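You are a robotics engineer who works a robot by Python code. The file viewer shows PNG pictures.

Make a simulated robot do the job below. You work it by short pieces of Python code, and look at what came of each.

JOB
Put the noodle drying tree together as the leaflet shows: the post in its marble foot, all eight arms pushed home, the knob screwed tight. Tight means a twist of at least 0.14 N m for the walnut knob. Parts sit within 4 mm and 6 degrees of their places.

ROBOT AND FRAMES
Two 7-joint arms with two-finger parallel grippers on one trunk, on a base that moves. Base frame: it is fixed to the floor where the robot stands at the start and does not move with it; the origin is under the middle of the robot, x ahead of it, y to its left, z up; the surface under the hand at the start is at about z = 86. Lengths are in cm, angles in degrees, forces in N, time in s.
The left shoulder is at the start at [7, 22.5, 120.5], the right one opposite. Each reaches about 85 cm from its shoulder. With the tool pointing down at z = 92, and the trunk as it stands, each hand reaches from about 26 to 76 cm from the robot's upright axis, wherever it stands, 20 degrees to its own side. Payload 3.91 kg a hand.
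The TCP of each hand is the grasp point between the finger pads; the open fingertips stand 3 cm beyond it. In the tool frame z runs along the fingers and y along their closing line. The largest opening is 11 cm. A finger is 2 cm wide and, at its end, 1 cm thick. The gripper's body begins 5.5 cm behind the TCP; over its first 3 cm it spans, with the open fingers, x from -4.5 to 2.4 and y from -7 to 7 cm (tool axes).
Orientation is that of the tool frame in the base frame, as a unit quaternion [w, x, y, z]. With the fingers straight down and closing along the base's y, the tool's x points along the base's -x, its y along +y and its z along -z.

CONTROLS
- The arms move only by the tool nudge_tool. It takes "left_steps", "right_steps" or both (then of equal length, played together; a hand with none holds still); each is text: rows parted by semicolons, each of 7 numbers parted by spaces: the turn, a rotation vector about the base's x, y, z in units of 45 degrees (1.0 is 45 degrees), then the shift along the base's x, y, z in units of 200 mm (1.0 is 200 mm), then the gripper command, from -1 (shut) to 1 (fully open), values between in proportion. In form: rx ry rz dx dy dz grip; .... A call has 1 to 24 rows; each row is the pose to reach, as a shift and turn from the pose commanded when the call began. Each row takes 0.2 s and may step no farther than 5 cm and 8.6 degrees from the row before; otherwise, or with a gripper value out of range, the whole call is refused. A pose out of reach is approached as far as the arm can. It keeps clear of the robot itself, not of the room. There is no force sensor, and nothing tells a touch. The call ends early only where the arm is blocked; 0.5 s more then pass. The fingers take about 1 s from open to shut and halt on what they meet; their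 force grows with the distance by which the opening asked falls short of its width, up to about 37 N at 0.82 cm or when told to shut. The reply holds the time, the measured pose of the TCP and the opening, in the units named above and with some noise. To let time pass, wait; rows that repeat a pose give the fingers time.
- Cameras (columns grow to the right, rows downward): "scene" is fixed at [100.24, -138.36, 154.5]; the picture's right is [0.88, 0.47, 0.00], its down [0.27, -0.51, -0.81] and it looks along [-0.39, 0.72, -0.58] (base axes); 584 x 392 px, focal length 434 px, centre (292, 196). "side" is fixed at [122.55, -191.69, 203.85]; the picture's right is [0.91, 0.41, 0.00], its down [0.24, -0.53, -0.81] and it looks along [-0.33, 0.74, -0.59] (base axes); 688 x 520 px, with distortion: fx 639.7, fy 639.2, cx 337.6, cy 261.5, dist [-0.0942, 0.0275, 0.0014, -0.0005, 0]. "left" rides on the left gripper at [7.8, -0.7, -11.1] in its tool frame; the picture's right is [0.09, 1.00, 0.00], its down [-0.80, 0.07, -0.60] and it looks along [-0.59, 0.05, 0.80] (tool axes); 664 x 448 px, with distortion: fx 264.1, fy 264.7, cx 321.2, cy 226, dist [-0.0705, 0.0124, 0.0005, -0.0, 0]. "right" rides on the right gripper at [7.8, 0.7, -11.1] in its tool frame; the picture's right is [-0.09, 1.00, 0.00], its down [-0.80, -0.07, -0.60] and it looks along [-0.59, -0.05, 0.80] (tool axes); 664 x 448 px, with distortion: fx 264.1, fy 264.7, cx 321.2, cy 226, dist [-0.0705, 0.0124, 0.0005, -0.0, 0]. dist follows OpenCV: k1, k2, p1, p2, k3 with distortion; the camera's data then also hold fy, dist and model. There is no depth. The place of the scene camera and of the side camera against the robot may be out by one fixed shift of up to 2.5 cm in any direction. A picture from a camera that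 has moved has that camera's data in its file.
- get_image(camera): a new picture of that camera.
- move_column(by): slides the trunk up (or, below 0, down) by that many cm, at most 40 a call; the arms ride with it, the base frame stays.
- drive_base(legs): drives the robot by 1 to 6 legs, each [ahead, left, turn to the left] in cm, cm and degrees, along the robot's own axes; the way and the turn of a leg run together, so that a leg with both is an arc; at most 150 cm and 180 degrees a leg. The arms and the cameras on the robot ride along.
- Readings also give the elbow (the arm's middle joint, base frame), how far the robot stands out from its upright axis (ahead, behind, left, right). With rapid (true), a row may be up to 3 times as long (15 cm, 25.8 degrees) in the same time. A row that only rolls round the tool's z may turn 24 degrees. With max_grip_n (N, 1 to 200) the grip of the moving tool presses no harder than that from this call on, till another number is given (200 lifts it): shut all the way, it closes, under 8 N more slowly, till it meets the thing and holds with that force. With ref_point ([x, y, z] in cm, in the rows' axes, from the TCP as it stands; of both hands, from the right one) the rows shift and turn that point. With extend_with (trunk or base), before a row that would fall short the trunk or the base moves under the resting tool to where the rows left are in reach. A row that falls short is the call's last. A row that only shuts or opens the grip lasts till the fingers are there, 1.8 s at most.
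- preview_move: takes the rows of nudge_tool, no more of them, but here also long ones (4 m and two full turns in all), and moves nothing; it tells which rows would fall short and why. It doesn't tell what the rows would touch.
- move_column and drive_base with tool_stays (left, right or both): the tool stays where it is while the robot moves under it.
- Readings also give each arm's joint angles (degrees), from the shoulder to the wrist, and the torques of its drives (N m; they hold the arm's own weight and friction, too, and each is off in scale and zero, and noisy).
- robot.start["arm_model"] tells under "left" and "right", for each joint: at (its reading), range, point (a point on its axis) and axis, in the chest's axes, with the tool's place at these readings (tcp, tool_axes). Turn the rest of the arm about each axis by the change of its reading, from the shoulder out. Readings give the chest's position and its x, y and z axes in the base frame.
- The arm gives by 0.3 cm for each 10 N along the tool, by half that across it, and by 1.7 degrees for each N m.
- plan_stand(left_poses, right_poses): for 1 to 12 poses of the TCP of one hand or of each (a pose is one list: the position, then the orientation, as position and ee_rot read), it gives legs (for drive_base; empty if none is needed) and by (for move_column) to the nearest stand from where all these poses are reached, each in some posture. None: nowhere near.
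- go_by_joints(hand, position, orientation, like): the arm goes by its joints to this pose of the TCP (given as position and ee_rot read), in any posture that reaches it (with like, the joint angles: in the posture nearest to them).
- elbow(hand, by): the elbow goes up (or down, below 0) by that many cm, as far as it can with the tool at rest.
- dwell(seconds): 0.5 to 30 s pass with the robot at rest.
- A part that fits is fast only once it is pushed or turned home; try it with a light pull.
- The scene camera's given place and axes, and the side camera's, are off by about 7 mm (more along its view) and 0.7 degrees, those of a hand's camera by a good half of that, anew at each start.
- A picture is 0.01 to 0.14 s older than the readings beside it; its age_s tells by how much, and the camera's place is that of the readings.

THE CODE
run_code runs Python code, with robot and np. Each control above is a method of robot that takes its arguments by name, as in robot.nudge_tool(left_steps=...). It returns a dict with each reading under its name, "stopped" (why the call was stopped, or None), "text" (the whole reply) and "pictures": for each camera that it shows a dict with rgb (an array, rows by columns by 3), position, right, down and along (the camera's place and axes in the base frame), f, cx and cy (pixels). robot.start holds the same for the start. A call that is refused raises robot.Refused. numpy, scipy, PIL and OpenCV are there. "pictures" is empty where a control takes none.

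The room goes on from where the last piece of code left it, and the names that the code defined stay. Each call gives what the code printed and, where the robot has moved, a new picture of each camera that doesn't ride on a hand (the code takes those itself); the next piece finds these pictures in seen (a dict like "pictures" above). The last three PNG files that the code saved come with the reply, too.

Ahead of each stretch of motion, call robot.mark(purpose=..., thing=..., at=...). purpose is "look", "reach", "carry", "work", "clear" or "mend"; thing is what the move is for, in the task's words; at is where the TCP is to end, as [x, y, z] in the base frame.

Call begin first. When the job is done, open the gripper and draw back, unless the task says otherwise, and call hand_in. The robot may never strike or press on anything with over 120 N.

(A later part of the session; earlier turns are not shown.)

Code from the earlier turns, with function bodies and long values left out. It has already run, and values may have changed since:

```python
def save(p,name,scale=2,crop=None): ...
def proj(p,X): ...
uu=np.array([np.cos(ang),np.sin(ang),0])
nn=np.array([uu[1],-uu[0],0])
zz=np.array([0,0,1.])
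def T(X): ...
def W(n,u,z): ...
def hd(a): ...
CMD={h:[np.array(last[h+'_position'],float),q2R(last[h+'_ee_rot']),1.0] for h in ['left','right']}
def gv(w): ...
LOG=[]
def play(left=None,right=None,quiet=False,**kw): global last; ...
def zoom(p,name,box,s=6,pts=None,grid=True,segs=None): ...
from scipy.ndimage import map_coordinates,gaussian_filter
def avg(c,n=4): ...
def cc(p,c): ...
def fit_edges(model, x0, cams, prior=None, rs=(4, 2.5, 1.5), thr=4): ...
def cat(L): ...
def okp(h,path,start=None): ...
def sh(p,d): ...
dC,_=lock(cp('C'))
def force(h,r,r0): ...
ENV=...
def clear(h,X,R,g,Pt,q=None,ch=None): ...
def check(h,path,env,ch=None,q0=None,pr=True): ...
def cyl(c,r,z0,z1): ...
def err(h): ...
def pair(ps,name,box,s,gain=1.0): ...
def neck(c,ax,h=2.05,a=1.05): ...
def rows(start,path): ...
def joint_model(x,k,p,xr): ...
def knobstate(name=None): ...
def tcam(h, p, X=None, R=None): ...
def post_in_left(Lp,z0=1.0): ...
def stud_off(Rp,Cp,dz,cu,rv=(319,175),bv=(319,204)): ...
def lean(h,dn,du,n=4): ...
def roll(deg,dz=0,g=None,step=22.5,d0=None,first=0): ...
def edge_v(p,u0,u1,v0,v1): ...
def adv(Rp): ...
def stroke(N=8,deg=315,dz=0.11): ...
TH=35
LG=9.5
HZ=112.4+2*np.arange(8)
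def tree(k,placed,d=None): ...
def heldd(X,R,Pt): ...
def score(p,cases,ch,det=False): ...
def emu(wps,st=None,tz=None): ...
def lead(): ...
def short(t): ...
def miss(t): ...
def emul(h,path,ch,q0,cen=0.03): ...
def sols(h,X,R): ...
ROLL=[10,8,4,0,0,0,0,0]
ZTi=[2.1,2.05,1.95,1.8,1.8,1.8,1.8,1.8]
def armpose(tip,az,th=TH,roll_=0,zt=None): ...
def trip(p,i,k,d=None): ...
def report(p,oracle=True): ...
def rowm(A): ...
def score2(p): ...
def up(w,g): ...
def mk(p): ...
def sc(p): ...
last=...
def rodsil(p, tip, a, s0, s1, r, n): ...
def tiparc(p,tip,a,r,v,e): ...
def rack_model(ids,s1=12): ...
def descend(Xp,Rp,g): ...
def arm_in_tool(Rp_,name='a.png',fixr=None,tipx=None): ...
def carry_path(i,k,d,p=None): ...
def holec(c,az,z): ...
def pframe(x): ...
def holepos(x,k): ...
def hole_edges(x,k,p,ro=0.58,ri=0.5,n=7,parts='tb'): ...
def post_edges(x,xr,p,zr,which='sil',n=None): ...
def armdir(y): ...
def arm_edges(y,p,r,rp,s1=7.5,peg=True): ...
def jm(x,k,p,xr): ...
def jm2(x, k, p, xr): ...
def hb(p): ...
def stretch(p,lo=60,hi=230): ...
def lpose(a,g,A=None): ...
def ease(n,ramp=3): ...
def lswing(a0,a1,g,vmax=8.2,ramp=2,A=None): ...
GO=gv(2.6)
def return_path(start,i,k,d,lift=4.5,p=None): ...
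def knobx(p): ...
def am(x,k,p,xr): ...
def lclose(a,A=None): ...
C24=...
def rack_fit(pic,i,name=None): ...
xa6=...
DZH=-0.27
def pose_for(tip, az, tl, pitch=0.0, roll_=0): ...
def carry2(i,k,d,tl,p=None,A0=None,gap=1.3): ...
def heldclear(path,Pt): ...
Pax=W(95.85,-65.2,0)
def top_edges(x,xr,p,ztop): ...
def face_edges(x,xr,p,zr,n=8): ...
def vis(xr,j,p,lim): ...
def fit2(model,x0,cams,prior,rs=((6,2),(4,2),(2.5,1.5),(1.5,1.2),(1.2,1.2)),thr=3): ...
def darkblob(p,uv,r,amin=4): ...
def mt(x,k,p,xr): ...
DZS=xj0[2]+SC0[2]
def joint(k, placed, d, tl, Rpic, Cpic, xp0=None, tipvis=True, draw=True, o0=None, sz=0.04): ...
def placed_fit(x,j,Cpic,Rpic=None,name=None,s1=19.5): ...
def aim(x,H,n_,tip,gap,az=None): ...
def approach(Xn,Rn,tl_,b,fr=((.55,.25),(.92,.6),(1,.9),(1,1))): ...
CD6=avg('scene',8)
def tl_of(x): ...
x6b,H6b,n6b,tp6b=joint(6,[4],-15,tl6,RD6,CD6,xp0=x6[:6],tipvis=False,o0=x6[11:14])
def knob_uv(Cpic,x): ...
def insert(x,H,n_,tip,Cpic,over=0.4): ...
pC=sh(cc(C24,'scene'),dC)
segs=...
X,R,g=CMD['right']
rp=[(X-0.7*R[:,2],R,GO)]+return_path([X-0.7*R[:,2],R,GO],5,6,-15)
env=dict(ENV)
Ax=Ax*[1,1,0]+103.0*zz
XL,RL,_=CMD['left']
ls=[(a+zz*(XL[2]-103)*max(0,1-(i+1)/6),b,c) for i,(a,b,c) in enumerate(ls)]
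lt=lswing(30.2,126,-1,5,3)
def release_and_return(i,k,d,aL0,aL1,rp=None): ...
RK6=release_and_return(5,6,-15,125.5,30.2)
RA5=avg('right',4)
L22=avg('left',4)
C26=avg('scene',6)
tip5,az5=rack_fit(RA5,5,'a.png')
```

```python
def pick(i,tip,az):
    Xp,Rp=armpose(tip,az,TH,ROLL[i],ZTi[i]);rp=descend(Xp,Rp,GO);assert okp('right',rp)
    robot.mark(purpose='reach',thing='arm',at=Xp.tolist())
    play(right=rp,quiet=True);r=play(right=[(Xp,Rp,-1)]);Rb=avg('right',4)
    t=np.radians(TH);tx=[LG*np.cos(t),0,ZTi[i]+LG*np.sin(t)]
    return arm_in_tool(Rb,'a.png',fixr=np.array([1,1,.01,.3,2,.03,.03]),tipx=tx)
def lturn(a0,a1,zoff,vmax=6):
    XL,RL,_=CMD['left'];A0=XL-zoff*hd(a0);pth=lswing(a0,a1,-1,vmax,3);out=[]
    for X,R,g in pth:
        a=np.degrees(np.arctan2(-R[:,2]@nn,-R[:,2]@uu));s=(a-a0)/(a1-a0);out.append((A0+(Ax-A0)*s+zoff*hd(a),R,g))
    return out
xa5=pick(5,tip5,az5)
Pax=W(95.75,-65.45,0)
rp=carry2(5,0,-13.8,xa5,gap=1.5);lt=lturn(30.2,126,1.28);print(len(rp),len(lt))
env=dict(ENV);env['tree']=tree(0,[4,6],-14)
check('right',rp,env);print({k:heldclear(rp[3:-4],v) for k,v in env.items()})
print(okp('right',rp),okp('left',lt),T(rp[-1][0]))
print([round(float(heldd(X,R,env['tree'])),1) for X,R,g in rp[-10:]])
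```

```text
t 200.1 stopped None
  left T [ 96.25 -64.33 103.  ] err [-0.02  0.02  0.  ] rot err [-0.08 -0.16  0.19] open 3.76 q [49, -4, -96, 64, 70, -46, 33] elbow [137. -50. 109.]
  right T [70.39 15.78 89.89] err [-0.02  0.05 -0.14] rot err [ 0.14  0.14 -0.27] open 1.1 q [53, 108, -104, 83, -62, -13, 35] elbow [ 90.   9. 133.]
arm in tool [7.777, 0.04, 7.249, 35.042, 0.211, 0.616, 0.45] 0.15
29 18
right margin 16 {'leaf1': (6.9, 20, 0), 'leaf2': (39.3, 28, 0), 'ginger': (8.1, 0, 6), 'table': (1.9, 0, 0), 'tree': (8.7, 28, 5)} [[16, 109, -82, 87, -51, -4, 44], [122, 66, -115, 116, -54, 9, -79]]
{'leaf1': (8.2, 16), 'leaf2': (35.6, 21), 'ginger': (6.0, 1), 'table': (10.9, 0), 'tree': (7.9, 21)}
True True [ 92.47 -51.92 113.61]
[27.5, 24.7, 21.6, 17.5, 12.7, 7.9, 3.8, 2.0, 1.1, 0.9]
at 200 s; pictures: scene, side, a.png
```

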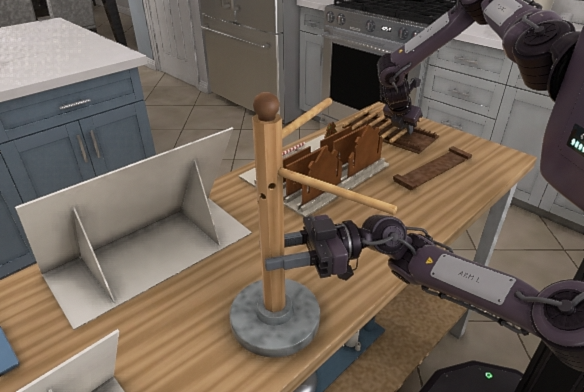

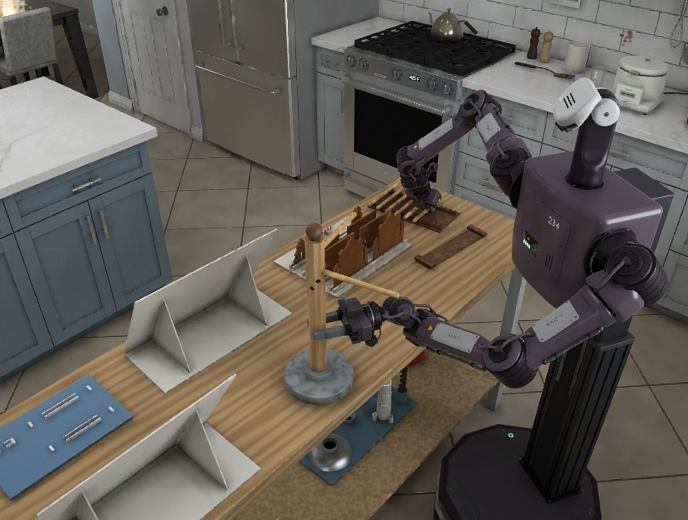

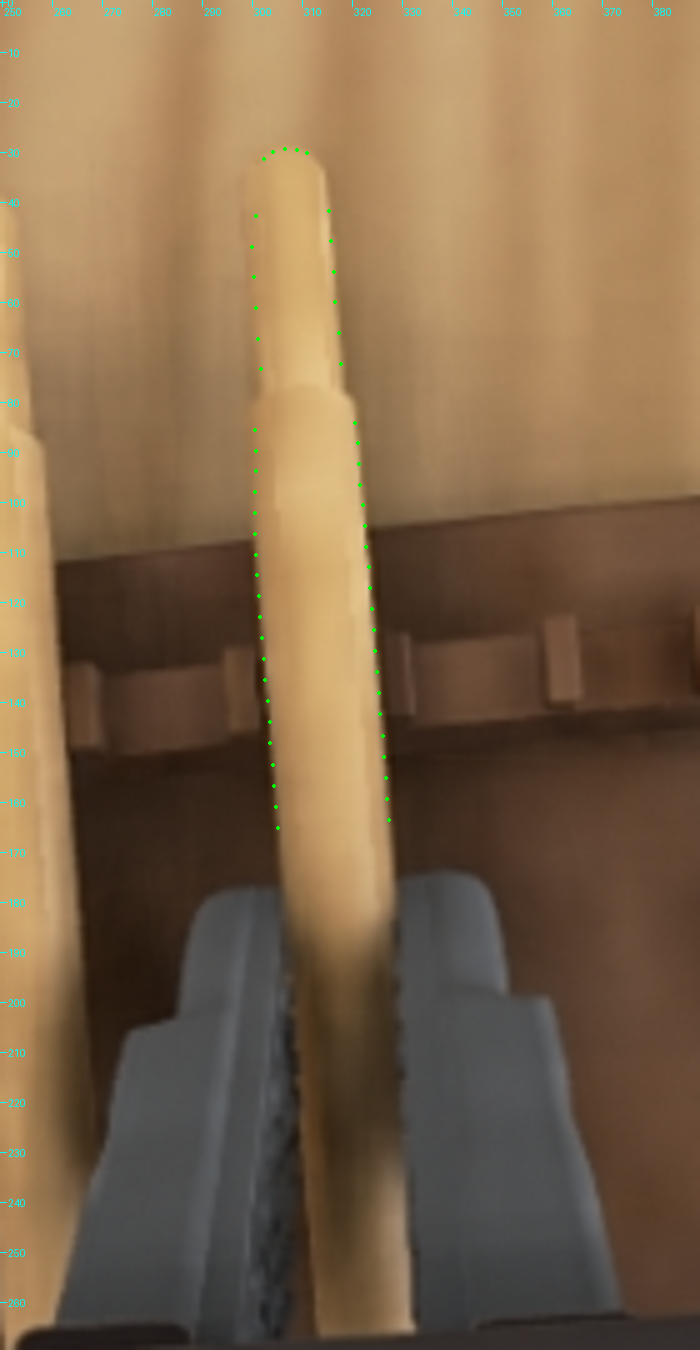

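```python
robot.mark(purpose='carry',thing='arm',at=rp[-1][0].tolist())
r=play(left=lt,right=rp);rb=r
RC0=avg('right',6);CC0=avg('scene',8)
O_=np.array([-0.16,-0.08,0.13])
x0_,H0,n0,tp0=joint(0,[4,6],-14,xa5,RC0,CC0,o0=O_)
```

```text
t 206.9 stopped None
  left T [ 96.53 -66.06 102.89] err [-0.27 -0.09 -0.11] rot err [-0.17 -0.05  0.62] open 3.77 q [67, 6, -97, 34, 12, 68, 76] elbow [140. -57. 117.]
  right T [ 92.51 -51.89 113.51] err [ 0.04  0.03 -0.1 ] rot err [ 0.2  -0.19 -0.35] open 1.09 q [81, 66, -66, 114, -71, 0, -85] elbow [ 83. -10. 127.]
init [] [  95.65  -65.51   -0.15 -194.      0.      0.  ] 
post [95.46, -65.48, -0.14, -190.28, -0.06, -0.21] hole az -10.3 pitch 0.19 | arm az,pitch [-13.8   -0.48] tip in tool [7.78 0.02 7.23] o [-0.15 -0.08  0.07] md 0.13
gap 1.4 side 0.082 up 0.049 sd z [0.04 0.06 0.08]
at 207 s; pictures: scene, side, a.png, b.png
```

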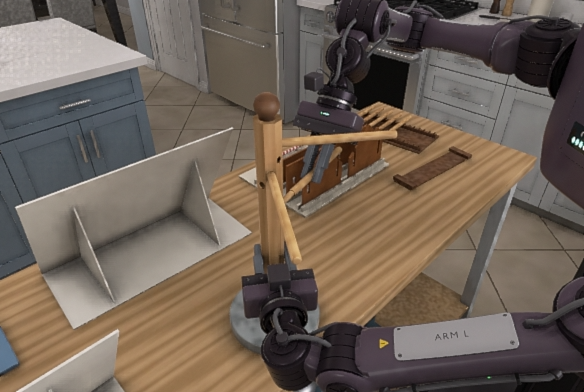

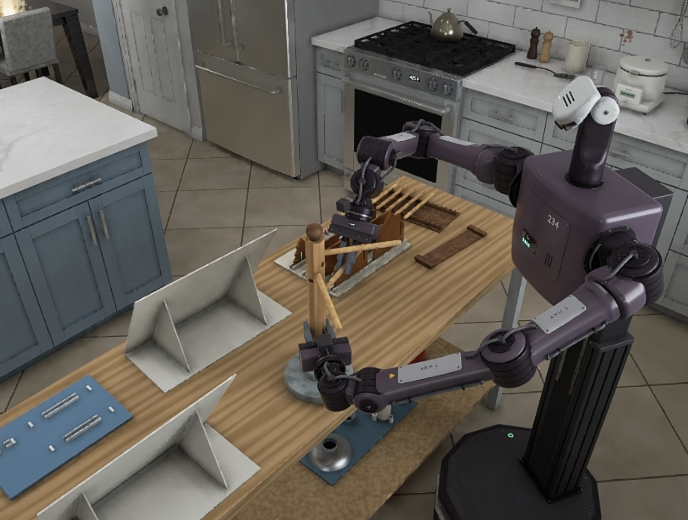

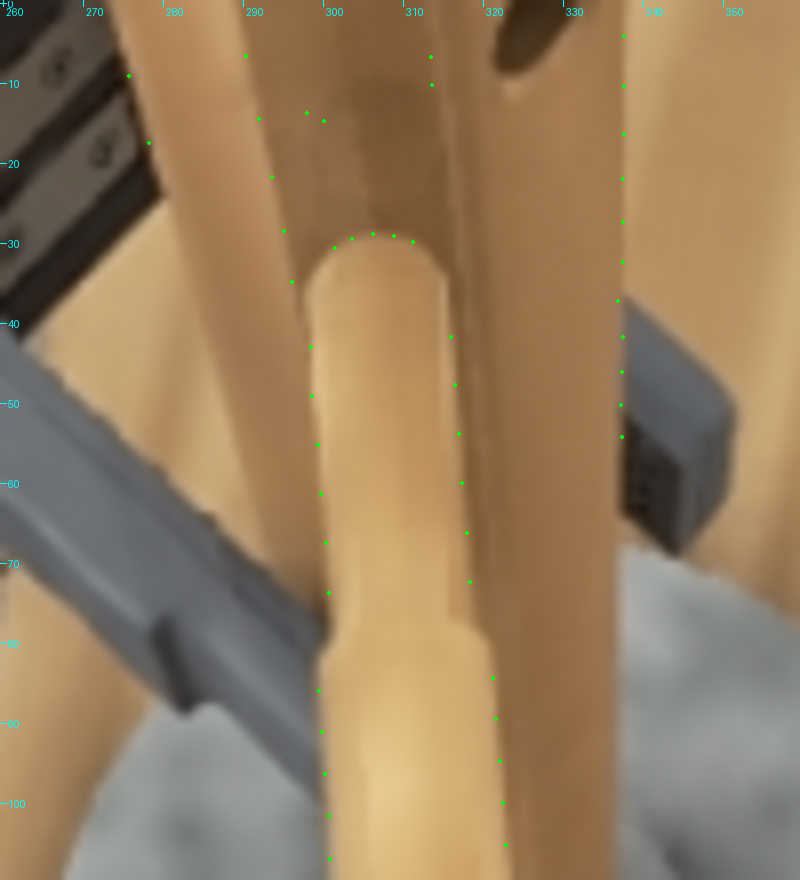

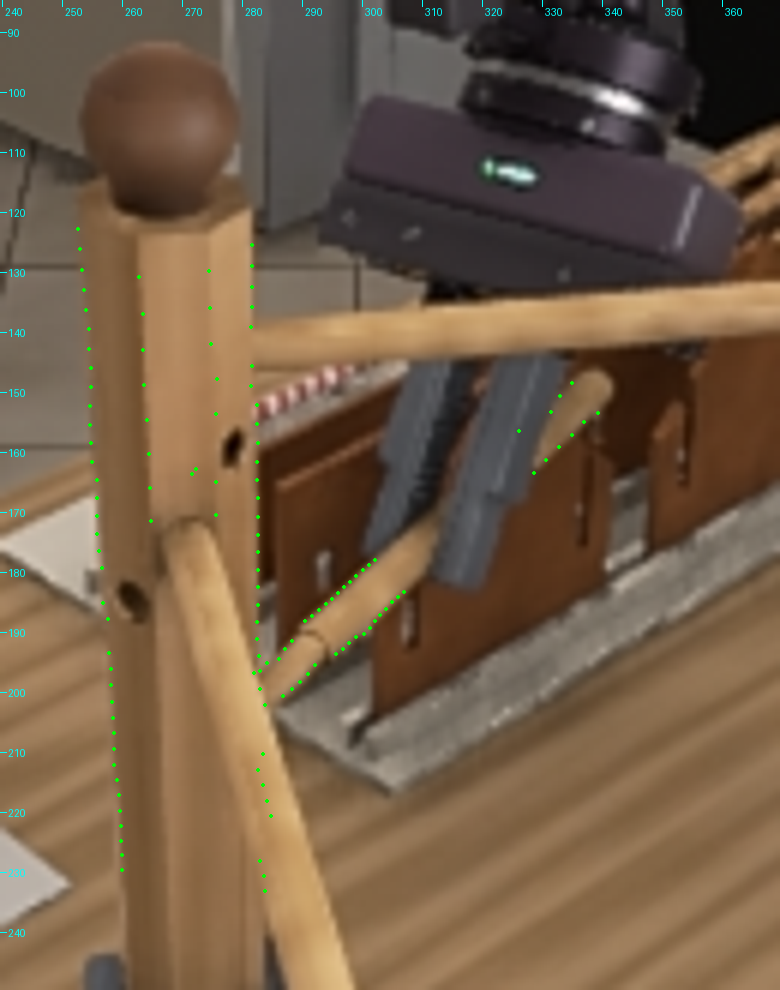

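```python
print(last['text']);print([k for k in last.keys()])
for j,r_ in enumerate(LOG):
    if 'grip' in r_['text'].lower() and ('max' in r_['text'].lower() or 'no harder' in r_['text'].lower()): print(j,r_['t'],[s for s in r_['text'].split('.') if 'harder' in s or 'max' in s.lower()][:2])
for r_ in LOG[-2:]: print(r_['t'],r_['left_opening'],T(np.array(r_['left_position'])),np.round(r_['left_joint torques'],2))
x0_,H0,n0,tp0=joint(0,[4,6],-55,xa5,RC0,CC0,o0=O_,draw=False,xp0=np.r_[95.46,-65.48,-0.15,124.7,0,0])
placed_fit(x0_,4,CC0);placed_fit(x0_,6,CC0)
zoom(CC0,'a.png',(245,110,305,200),12);L23=avg('left',4);print(post_in_left(L23)[:2]);save(RC0,'b.png',1.5)
```

```text
t: 206.9
left_position: [71.86, -92.29, 102.89]
left_ee_rot: [-0.315, 0.633, -0.317, -0.632]
left_opening: 3.77
left_joint angles: [66.9, 6.3, -97.1, 33.5, 11.9, 68.0, 76.3]
left_joint torques: [24.7, -4.65, 3.57, 2.46, 1.01, 0.74, 0.1]
left_elbow: [115.61, -97.23, 116.9]
right_position: [72.34, -77.57, 113.51]
right_ee_rot: [-0.218, -0.649, 0.7, -0.205]
right_opening: 1.09
right_joint angles: [80.7, 66.3, -65.6, 113.9, -71.2, 0.2, -85.3]
right_joint torques: [13.0, 0.79, 8.9, -0.31, 1.13, -0.1, 0.08]
right_elbow: [75.61, -34.72, 127.34]
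left joints allow a turn about the tool's z of: [270.0, -140.0]
right joints allow a turn about the tool's z of: [260.0, -90.0]
trunk travel left (down, up): [-78.1, 15.9]
robot x, y, heading: [123.93, -56.55, -136.8]
stands out: [69.8, 26.5, 30.7, 56.8]
chest position: [123.97, -56.85, 128.81]
chest axes: [[-0.7297, -0.6838, -0.005], [0.6838, -0.7297, 0.001], [-0.0043, -0.0027, 1.0]]
['stopped', 'text', 't', 'left_position', 'left_ee_rot', 'left_opening', 'left_joint angles', 'left_joint torques', 'left_elbow', 'right_position', 'right_ee_rot', 'right_opening', 'right_joint angles', 'right_joint torques', 'right_elbow', "left joints allow a turn about the tool's z of", "right joints allow a turn about the tool's z of", 'trunk travel left (down, up)', 'robot x, y, heading', 'stands out', 'chest position', 'chest axes', 'pictures']
203.6 3.83 [ 96.77 -65.75 103.01] [25.86 -1.59  5.6   2.94  1.74  0.24 -0.04]
206.9 3.77 [ 96.53 -66.06 102.89] [24.7  -4.65  3.57  2.46  1.01  0.74  0.1 ]
post [95.46, -65.48, -0.15, 124.31, -0.04, -0.3] hole az 304.3 pitch 0.14 | arm az,pitch [-13.8   -0.48] tip in tool [7.78 0.02 7.23] o [-0.16 -0.1   0.05] md 0.14
gap 0.46 side -2.266 up 0.064 sd z [0.04 0.06 0.07]
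arm 4 az,pitch [122.7   -1.08] post says [124.31  -1.04] [0.08 0.31] 0.14
arm 6 az,pitch [33.96 -0.59] post says [34.31 -0.63] [0.56 0.3 ] 0.18
(array([-0.04,  1.29,  0.  ]), 0.15803835432412758)
at 207 s; pictures: a.png, b.png
```

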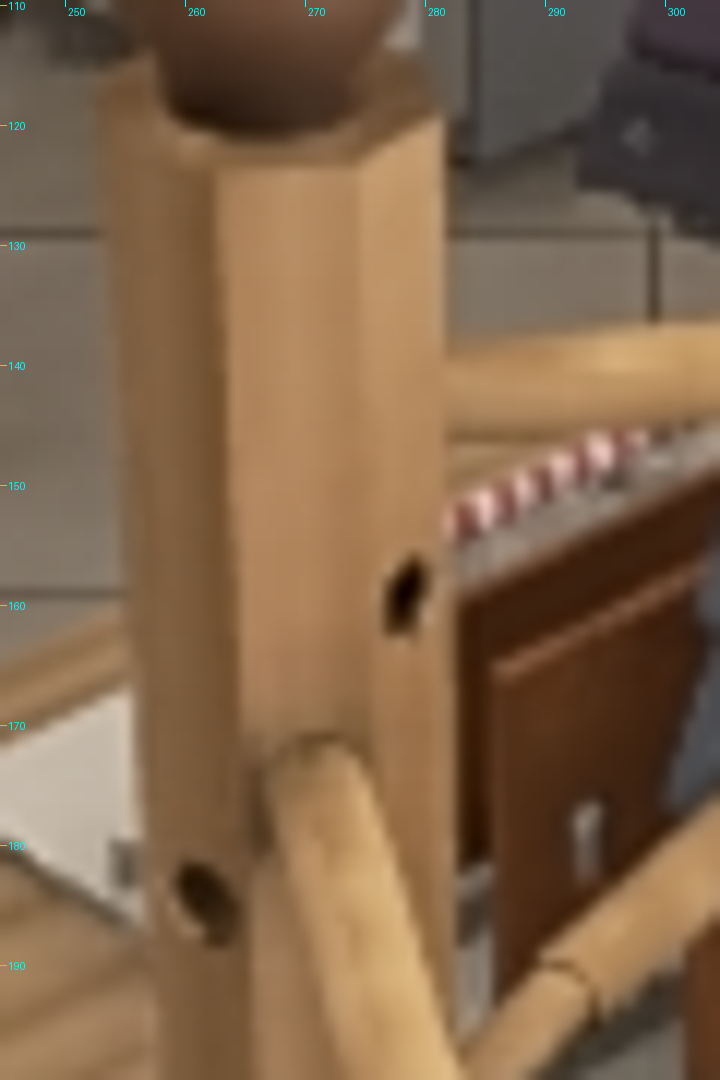

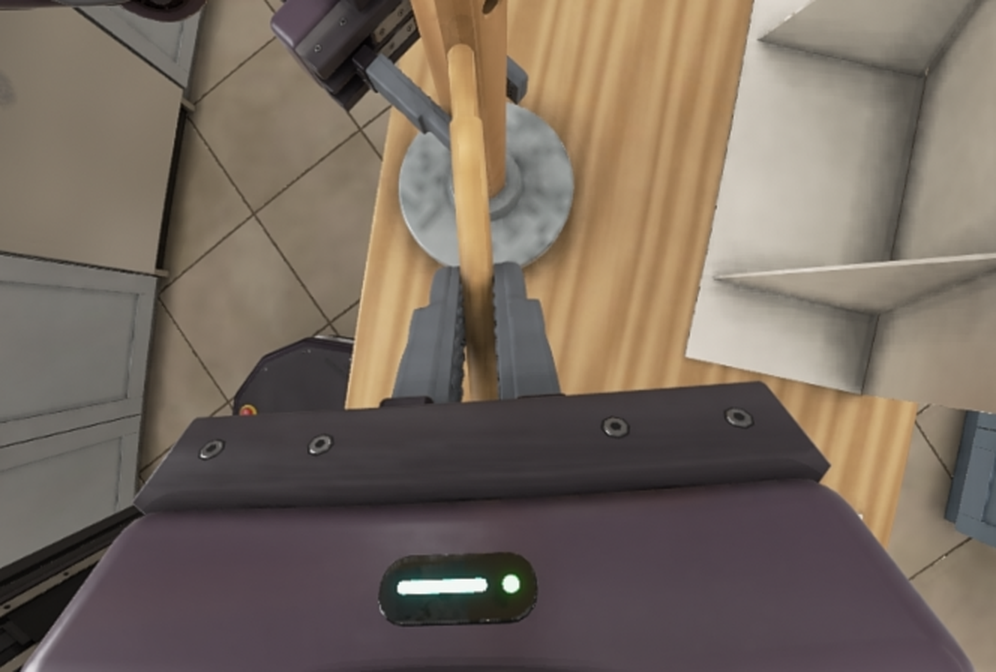

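```python
import linecache
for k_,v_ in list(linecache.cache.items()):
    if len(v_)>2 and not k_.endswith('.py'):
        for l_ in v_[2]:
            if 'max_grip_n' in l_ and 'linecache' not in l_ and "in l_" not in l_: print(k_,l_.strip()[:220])
for r_ in LOG[-22:]: print(r_['t'],r_['left_opening'],T(np.array(r_['left_position'])),np.round(r_['left_joint torques'],2))
```

```text
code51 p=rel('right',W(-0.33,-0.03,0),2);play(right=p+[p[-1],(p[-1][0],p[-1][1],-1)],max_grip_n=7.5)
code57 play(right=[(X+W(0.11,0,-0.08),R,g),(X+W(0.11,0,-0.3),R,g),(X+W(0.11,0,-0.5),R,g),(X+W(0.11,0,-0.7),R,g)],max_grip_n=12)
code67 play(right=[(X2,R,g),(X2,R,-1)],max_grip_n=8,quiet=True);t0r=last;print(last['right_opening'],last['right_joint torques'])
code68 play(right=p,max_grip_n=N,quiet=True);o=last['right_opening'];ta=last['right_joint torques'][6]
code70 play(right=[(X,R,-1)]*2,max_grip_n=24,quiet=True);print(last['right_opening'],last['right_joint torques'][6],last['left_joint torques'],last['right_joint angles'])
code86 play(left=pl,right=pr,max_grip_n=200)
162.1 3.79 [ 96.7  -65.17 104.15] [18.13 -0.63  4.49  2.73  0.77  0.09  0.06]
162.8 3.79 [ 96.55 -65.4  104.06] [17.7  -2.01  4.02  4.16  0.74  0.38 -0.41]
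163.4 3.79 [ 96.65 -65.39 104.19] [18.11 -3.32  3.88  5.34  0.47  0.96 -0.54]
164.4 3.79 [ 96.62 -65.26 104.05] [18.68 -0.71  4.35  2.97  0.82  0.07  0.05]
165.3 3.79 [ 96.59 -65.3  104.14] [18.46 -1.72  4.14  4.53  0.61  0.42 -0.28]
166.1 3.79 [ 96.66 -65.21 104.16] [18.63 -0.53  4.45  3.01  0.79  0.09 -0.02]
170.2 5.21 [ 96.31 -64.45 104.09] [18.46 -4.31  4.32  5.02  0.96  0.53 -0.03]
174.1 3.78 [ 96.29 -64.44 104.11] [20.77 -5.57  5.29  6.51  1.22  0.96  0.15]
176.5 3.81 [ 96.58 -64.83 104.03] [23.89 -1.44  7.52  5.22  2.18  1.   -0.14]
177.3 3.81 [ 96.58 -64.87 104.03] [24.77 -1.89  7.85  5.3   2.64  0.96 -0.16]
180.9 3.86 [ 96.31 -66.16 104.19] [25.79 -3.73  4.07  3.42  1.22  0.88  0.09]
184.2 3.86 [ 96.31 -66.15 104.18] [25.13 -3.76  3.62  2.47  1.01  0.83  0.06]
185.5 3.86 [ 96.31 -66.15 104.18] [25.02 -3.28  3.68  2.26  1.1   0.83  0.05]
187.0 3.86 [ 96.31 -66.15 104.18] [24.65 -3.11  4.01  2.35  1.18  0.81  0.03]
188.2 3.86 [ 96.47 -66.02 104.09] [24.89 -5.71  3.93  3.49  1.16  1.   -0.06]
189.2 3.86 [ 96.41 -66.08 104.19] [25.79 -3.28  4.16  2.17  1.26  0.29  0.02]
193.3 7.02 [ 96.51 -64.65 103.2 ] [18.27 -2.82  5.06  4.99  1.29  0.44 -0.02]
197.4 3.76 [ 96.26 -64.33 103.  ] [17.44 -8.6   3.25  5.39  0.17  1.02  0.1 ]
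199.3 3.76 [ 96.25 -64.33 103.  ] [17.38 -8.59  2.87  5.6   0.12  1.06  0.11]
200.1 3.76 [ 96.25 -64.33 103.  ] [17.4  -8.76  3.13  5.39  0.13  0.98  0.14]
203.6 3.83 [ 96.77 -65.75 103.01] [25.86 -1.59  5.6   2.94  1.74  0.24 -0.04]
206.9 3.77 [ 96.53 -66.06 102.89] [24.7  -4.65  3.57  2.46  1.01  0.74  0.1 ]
at 207 s; pictures: none, as the robot has not moved
```

```python
def lturn(a0,a1,zoff=1.0,vmax=4.5,lift=0.18,A0=None):
    A0=Ax if A0 is None else A0;pth=lswing(a0,a1,-1,vmax,3);out=[];n=len(pth)
    for j,(X,R,g) in enumerate(pth):
        a=np.degrees(np.arctan2(-R[:,2]@nn,-R[:,2]@uu));out.append((A0+zoff*hd(a)+zz*lift*min(1,(j+1)/1.5,(n-1-j)/2+.25),R,g))
    return out
def lregrip(a0,a1,start=None):
    XL,RL,_=start or CMD['left'];ls=lswing(a0,a1,gv(7));off=XL-lpose(a0,0)[0]
    ls=[(a+off*max(0,1-(j+1)/5),b,c) for j,(a,b,c) in enumerate(ls)]
    return [(XL,RL,gv(7))]*3+ls+lclose(a1)
print(T(Ax));Ax=W(95.65,-65.3,103.0)
lp=lregrip(126,79.3);lt=lturn(79.3,123);print(len(lp),len(lt))
if okp('left',lp+lt):
    robot.mark(purpose='mend',thing='post',at=lt[-1][0].tolist())
    r=play(left=lp+[lp[-1]]);L24=avg('left',3);print(post_in_left(L24)[:2]);rg=r
    r=play(left=lt);print(force('left',r,rg))
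    RC0=avg('right',6);CC0=avg('scene',8)
    x0_,H0,n0,tp0=joint(0,[4,6],-13.5,xa5,RC0,CC0,o0=O_,sz=0.1)
```

```text
[ 95.77 -65.21 103.  ]
16 12
t 212.2 stopped None
  left T [ 96.5  -65.15 103.  ] err [-0.13 -0.04  0.  ] rot err [-0.    0.    0.04] open 3.79 q [60, 24, -96, 80, 25, -3, 66] elbow [149. -60. 114.]
  right T [ 92.49 -51.9  113.53] err [ 0.03  0.01 -0.08] rot err [ 0.07 -0.12 -0.3 ] open 1.09 q [81, 66, -65, 114, -72, 0, -85] elbow [ 83. -10. 127.]
(array([-0.  ,  1.03,  0.  ]), 0.09031125945367247)
t 214.9 stopped None
  left T [ 96.37 -65.95 103.05] err [-0.12 -0.11  0.  ] rot err [-0.03 -0.24  0.88] open 3.84 q [67, 10, -96, 41, 10, 61, 75] elbow [141. -59. 117.]
  right T [ 92.48 -51.88 113.55] err [ 0.02  0.04 -0.06] rot err [ 0.07 -0.12 -0.3 ] open 1.09 q [81, 66, -65, 114, -72, 0, -85] elbow [ 83. -10. 127.]
(array([ 1.2, -3.5, 10.7]), array([-1.61, -2.69, -0.9 ]))
init [(0, 0), (1, 5)] [  95.37  -65.53   -0.14 -195.18   -0.03    0.29] 0.5
post [95.46, -65.66, -0.07, -197.37, -0.1, 0.06] hole az -17.4 pitch -0.09 | arm az,pitch [-13.77  -0.34] tip in tool [7.79 0.03 7.25] o [-0.08 -0.3   0.09] md 0.13
gap 1.35 side -0.389 up 0.099 sd z [0.09 0.06 0.1 ]
at 215 s; pictures: scene, side, a.png, b.png
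```

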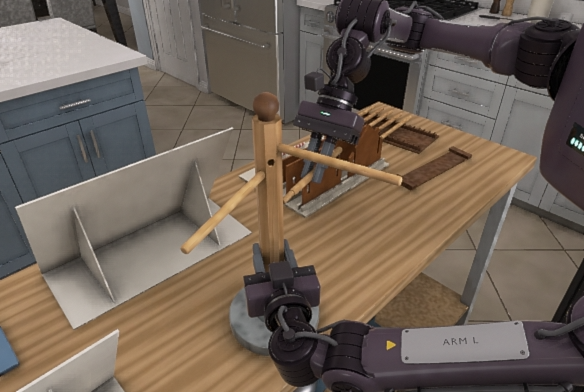

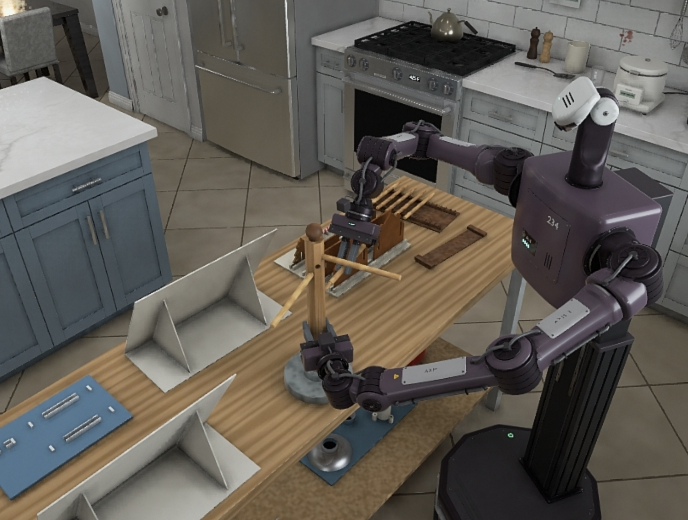

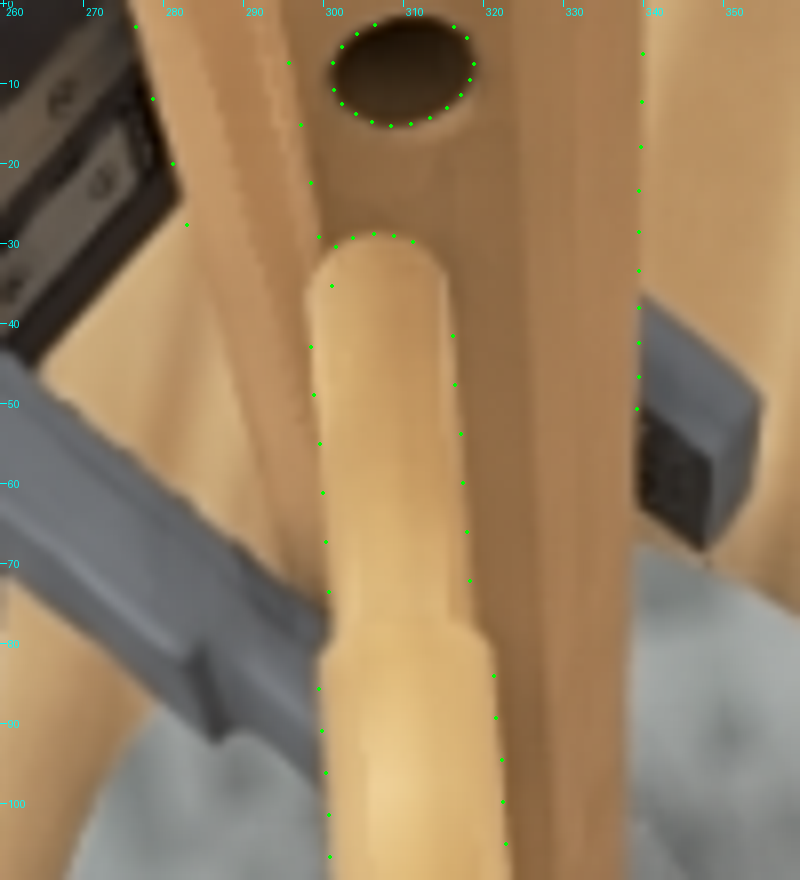

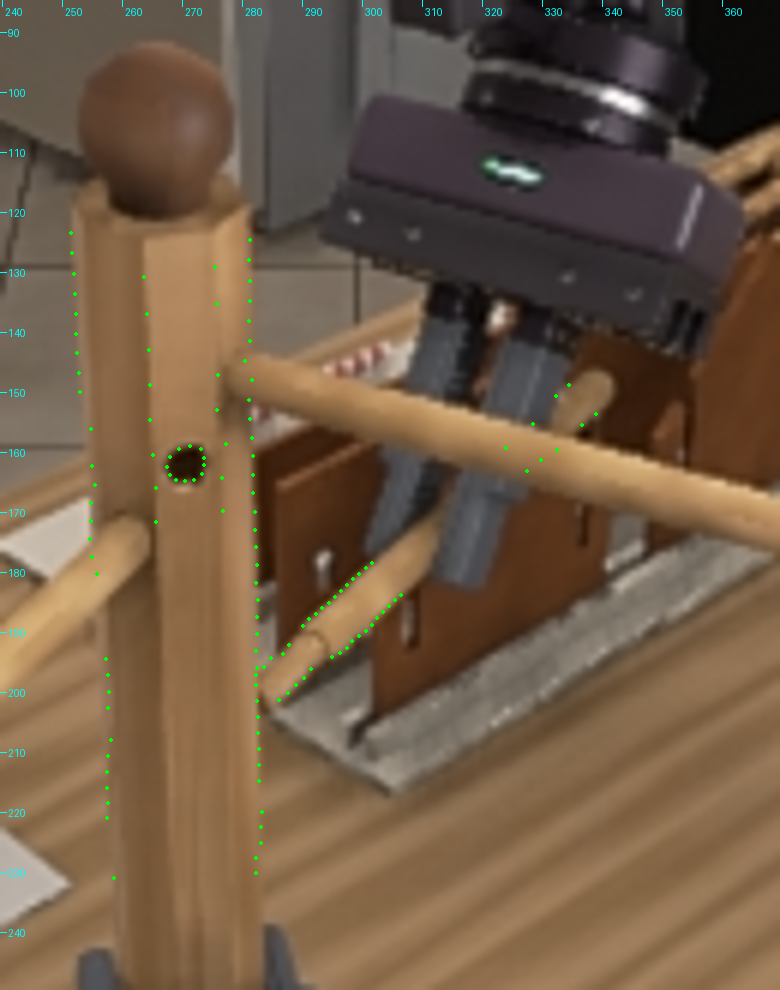

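```python
ZTOP=128.11
def top_dz(x,Cpic):
    pC=sh(cc(Cpic,'scene'),dC)
    def m(y,k,p,xr): return cat(top_edges(x[:6],x[:6],p,ZTOP+y[0]))
    y,sd,E,md=fit_edges(m,[0.],[pC],rs=(1.3,1.0),thr=2);return round(float(y[0]),3),round(float(sd[0]),3),int(E[0][2].sum())
print(top_dz(x6b,CD6),top_dz(x0_,CC0))
placed_fit(x0_,4,CC0);placed_fit(x0_,6,CC0)
for sz in (0.01,0.3):
    joint(0,[4,6],-17,xa5,RC0,CC0,o0=O_,sz=sz,xp0=x0_[:6],draw=False)
```

```text
(-0.012, 0.028, 3) (0.032, 0.046, 1)
arm 4 az,pitch [-198.66   -0.85] post says [-197.37   -0.81] [0.26 0.3 ] 0.22
arm 6 az,pitch [-287.23   -0.8 ] post says [-287.37   -0.83] [0.47 0.3 ] 0.2
post [95.37, -65.58, -0.15, -197.32, -0.13, 0.07] hole az -17.3 pitch -0.11 | arm az,pitch [-13.77  -0.33] tip in tool [7.79 0.03 7.25] o [-0.16 -0.22  0.01] md 0.13
gap 1.35 side -0.388 up 0.099 sd z [0.01 0.06 0.05]
post [95.51, -65.71, -0.02, -197.39, -0.08, 0.04] hole az -17.4 pitch -0.06 | arm az,pitch [-13.77  -0.36] tip in tool [7.79 0.03 7.24] o [-0.02 -0.35  0.14] md 0.13
gap 1.35 side -0.39 up 0.097 sd z [0.09 0.06 0.09]
at 215 s; pictures: none, as the robot has not moved
```

```python
def to_mouth(k,placed,x,H,n_,tip,gap=0.4,az=None,sz=0.04):
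    Xn,Rn,tl_,b_=aim(x,H,n_,tip,gap,az);pa=approach(Xn,Rn,tl_,b_);assert okp('right',pa+[(Xn+4*b_,Rn,-1)])
    robot.mark(purpose='carry',thing='arm',at=Xn.tolist())
    r=play(right=pa,quiet=True);Rd=avg('right',6);Cd=avg('scene',8);a=Rn.T@b_
    tl=np.r_[tl_,np.degrees(np.arctan2(a[2],a[0])),np.degrees(a[1])]
    return (*joint(k,placed,None,tl,Rd,Cd,xp0=x[:6],tipvis=False,o0=x[11:14],sz=sz),Cd)
m0=to_mouth(0,[4,6],x0_,H0,n0,tp0,az=-17.6,sz=0.1)
```

```text
post [95.46, -65.66, -0.08, -197.29, -0.29, 0.23] hole az -17.3 pitch -0.31 | arm az,pitch [-17.59  -0.05] tip in tool [7.79 0.03 7.2 ] o [-0.03 -0.28  0.13] md 0.12
gap 0.45 side -0.025 up -0.09 sd z [0.07 0.06 0.08]
at 217 s; pictures: scene, side, a.png, b.png
```

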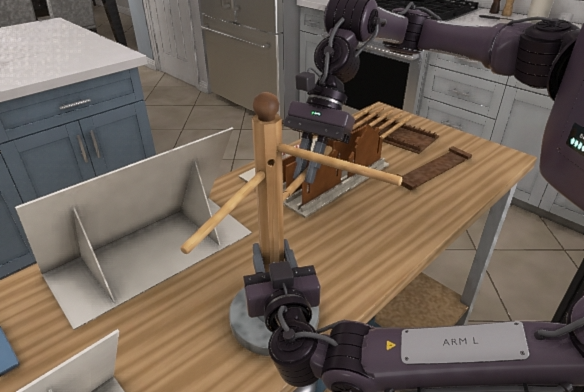

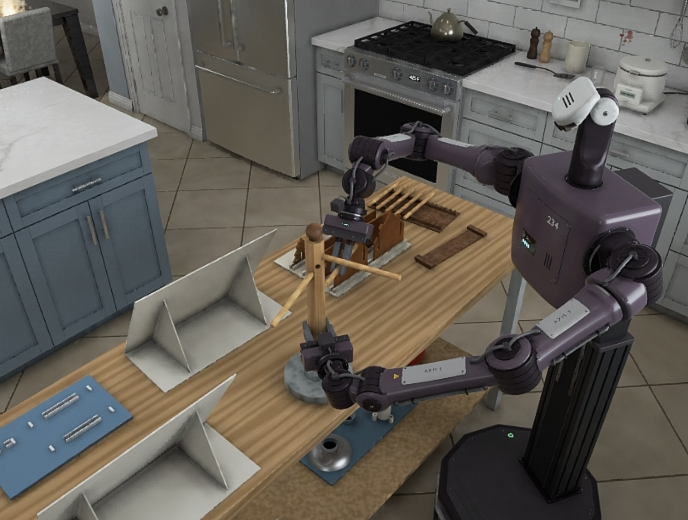

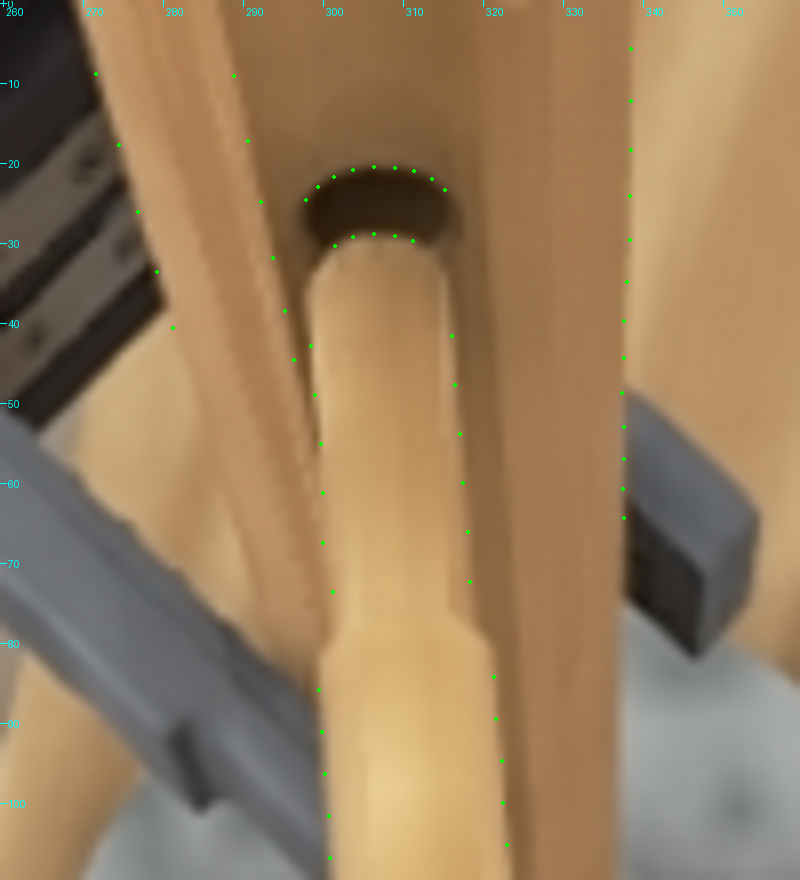

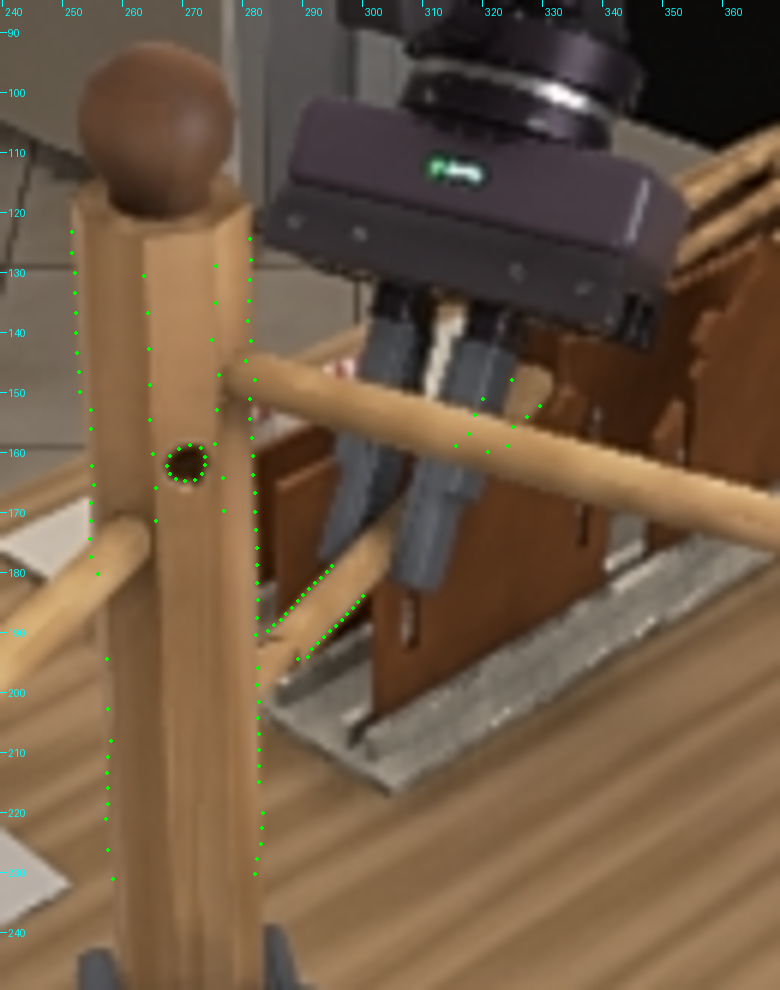

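```python
def insert(x,H,n_,tip,Cpic,over=0.4,fz=0.6):
    X,R,_=CMD['right'];dd=H-tip;gap=-dd@n_;lat=dd+gap*n_;lat=lat*[1,1,fz];b=-n_;full=gap+2.88+over;k0=knob_uv(Cpic,x);r0=last
    robot.mark(purpose='work',thing='arm',at=(X+lat+full*b).tolist())
    r=play(right=[(X+lat+b*s,R,-1) for s in (gap*0.7,gap+0.3,gap+0.85)],quiet=True)
    C1=avg('scene',3);R1_=avg('right',2);dk=knob_uv(C1,x)-k0
    u0,v0=np.round(proj(tcam('right',R1_),R.T@(tip-X))[0]).astype(int);im=np.asarray(R1_['rgb']).mean(2)[max(0,v0-14):v0-3,u0-6:u0+7];dark=int((im<0.6*np.percentile(im,90)).sum())
    print('entry: knob moved',dk.round(2),'force',force('right',r,r0)[0],'dark',dark)
    if abs(dk[0])>0.6 or dark>8: pair([R1_],'a.png',(270,0,350,120),7);return None
    r=play(right=[(X+lat+b*s,R,-1) for s in (gap+1.5,gap+2.2,gap+2.7,gap+2.88+over*0.6,full,full)],quiet=True)
    C2=avg('scene',3);R2_=avg('right',4);print('home: knob moved',(knob_uv(C2,x)-k0).round(2),'force',force('right',r,r0)[0],r['stopped'])
    pair([R1_,R2_],'a.png',(275,10,350,120),8);return R2_,C2
res=insert(*m0,fz=0.5)
```

```text
entry: knob moved [0.06 0.04] force [ 0.7 -3.   2.2] dark 0
home: knob moved [-0.22  0.04] force [  2.3 -10.3   1.3] None
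at 219 s; pictures: scene, side, a.png
```

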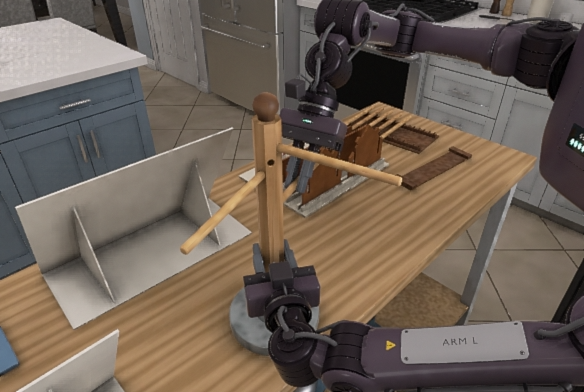

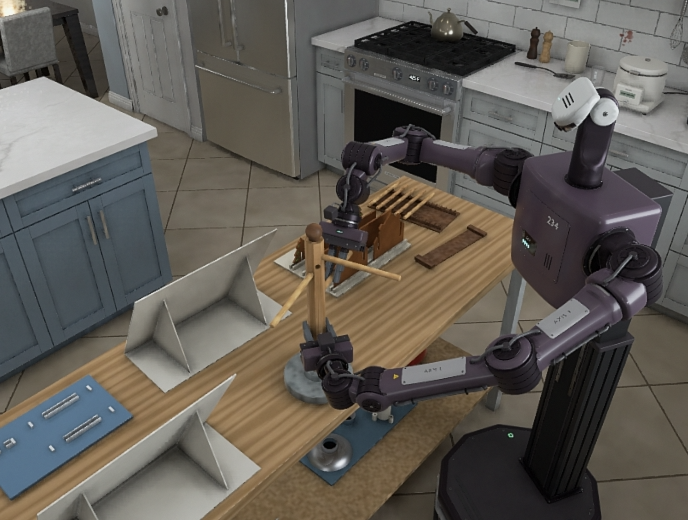

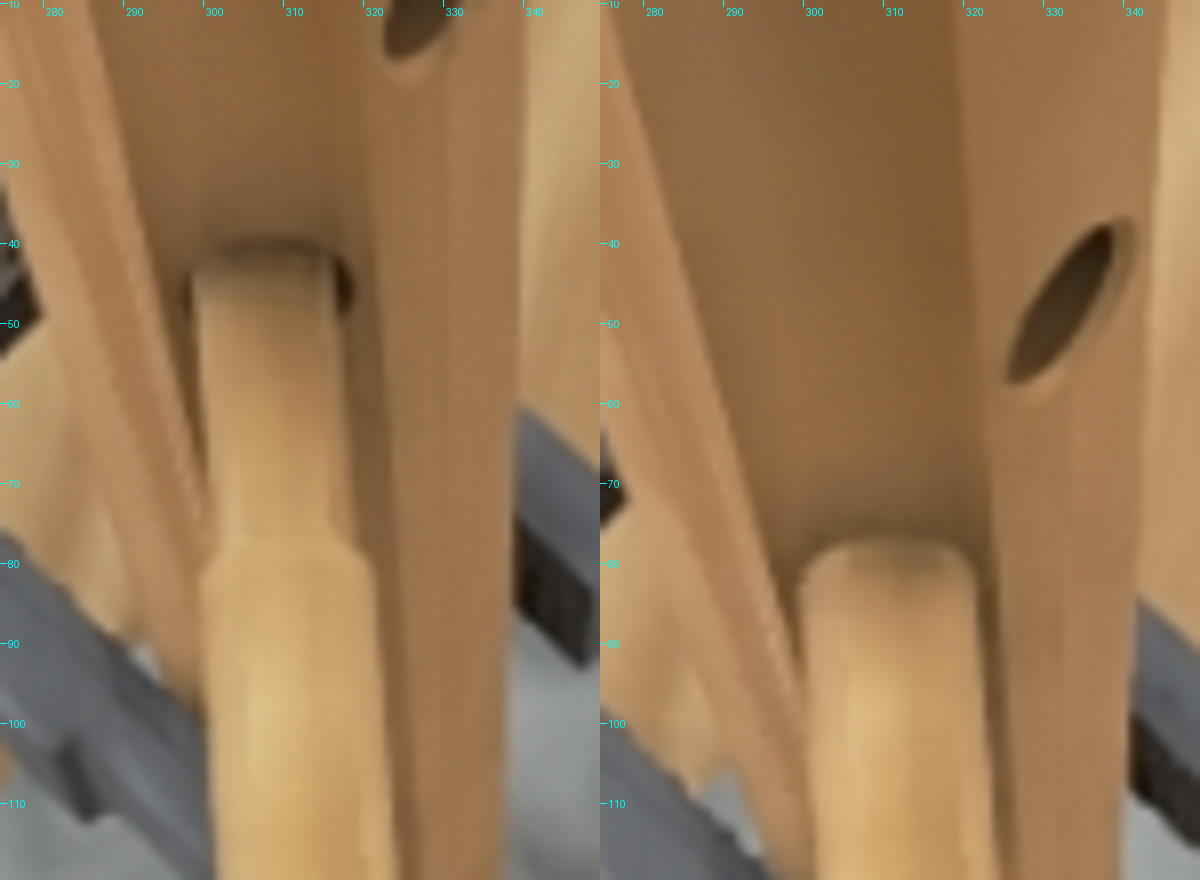

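```python
def tree_az(placed,az4,Cpic,xy=None,rng=(-60,20)):
    pC=sh(cc(Cpic,'scene'),dC);im=gaussian_filter(np.asarray(Cpic['rgb'],float),(0.7,0.7,0));xy=XY if xy is None else xy;best=[]
    for a in np.arange(az4+rng[0],az4+rng[1],0.5):
        x=np.r_[xy,DZS,a,0,0];s=0
        for j in placed:
            H,n_,ax=holepos(x,j);d=-(n_-0.02*zz);d/=np.linalg.norm(d);f=lambda r:[proj(pC,l[0]) for l in rodsil(pC,H+2.8*d,d,7,19.5,r,25)[0]]
            I=lambda uv:np.stack([map_coordinates(im[...,c],[uv[:,1],uv[:,0]],order=1,mode='nearest') for c in range(3)],-1)
            i_,o_=f(0.4),f(0.85);s+=np.mean([np.minimum(np.linalg.norm(I(i_[e])-I(o_[e]),axis=1),50).mean() for e in (0,1)])
        best.append((s/len(placed),a))
    best=np.array(best);i=best[:,0].argmax();far=np.abs(best[:,1]-best[i,1])>6
    print('tree az4',best[i,1],'score',best[i,0].round(1),'next',best[far,0].max().round(1));return best[i,1]
XY=np.array([95.46,-65.62])
tree_az([4,6],162.7,m0[4]);tree_az([4,6],120,C26)
X,R,g=CMD['right']
rp=[(X-0.7*R[:,2],R,GO)]+return_path([X-0.7*R[:,2],R,GO],4,0,-17)
env=dict(ENV);env['tree']=tree(0,[4,6],-17.3);check('right',rp,env);print(okp('right',rp),len(rp))
armP=tree(0,[0],-17.3)[len(cyl(Pax,2.0,90,132)):];print([round(float(clear('right',a,b,g_,armP)[0]),1) for a,b,g_ in rp[:10]])
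XL,RL,_=CMD['left'];lp=[(XL,RL,-1)]*2+lregrip(123,73.2)+lturn(73.2,125);print(len(lp),okp('left',lp))
```

```text
tree az4 162.2 score 45.4 next 28.0
tree az4 75.0 score 46.6 next 29.0
right margin 18 {'leaf1': (6.6, 9, 0), 'leaf2': (34.8, 0, 0), 'ginger': (10.4, 21, 0), 'table': (10.0, 29, 1), 'tree': (4.4, 0, 5)} [[118, 58, -112, 106, -52, 12, -82], [5, 118, -70, 86, -53, 7, 41]]
True 30
[1.1, 1.1, 1.4, 2.6, 4.2, 6.6, 9.3, 11.5, 13.1, 15.0]
33 True
at 219 s; pictures: scene, side
```

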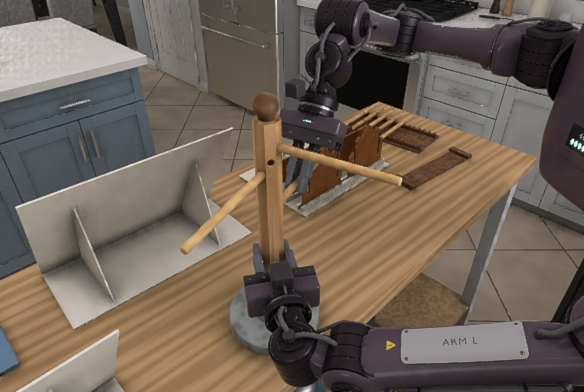

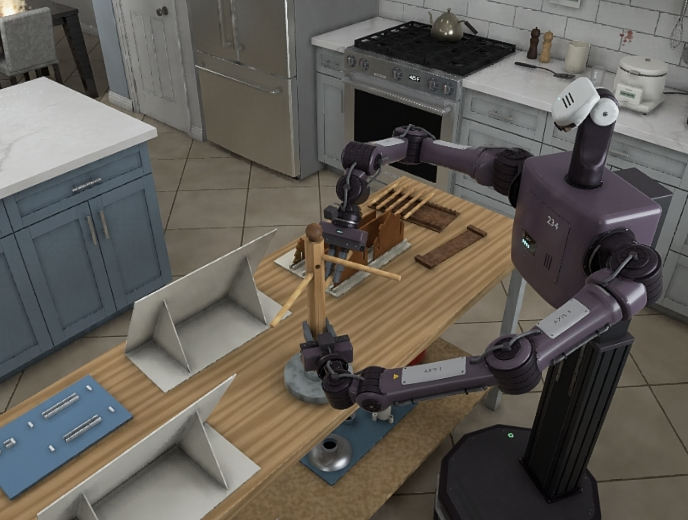

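```python
def release():
    X,R,g=CMD['right'];robot.mark(purpose='clear',thing='arm',at=X.tolist())
    play(right=[(X,R,GO)],quiet=True);return avg('right',3)
RK0=release()
robot.mark(purpose='reach',thing='arm',at=rp[-1][0].tolist())
r=play(left=lp,right=rp)
RA4=avg('right',4);L25=avg('left',4);C27=avg('scene',6)
print(post_in_left(L25)[:2]);tip4,az4_=rack_fit(RA4,4,'a.png');zoom(RK0,'b.png',(275,10,350,120),6);tree_az([4,6,0],210,C27)
```

```text
t 227.1 stopped None
  left T [ 96.13 -66.07 103.06] err [-0.34 -0.19  0.02] rot err [ 0.06 -0.17  0.81] open 3.85 q [67, 7, -97, 35, 12, 66, 76] elbow [140. -58. 116.]
  right T [66.85 15.62 98.95] err [ 0.09  0.21 -0.09] rot err [-0.01 -0.01 -0.07] open 2.58 q [57, 114, -90, 80, -76, -14, 25] elbow [ 92.  10. 134.]
(array([-0.03,  0.99,  0.  ]), 0.08315267938702157)
az -6.21 dtip [ 0.02 -0.04  0.01 -0.04] md 0.07
tree az4 208.0 score 42.7 next 25.6
at 227 s; pictures: scene, side, a.png, b.png
```

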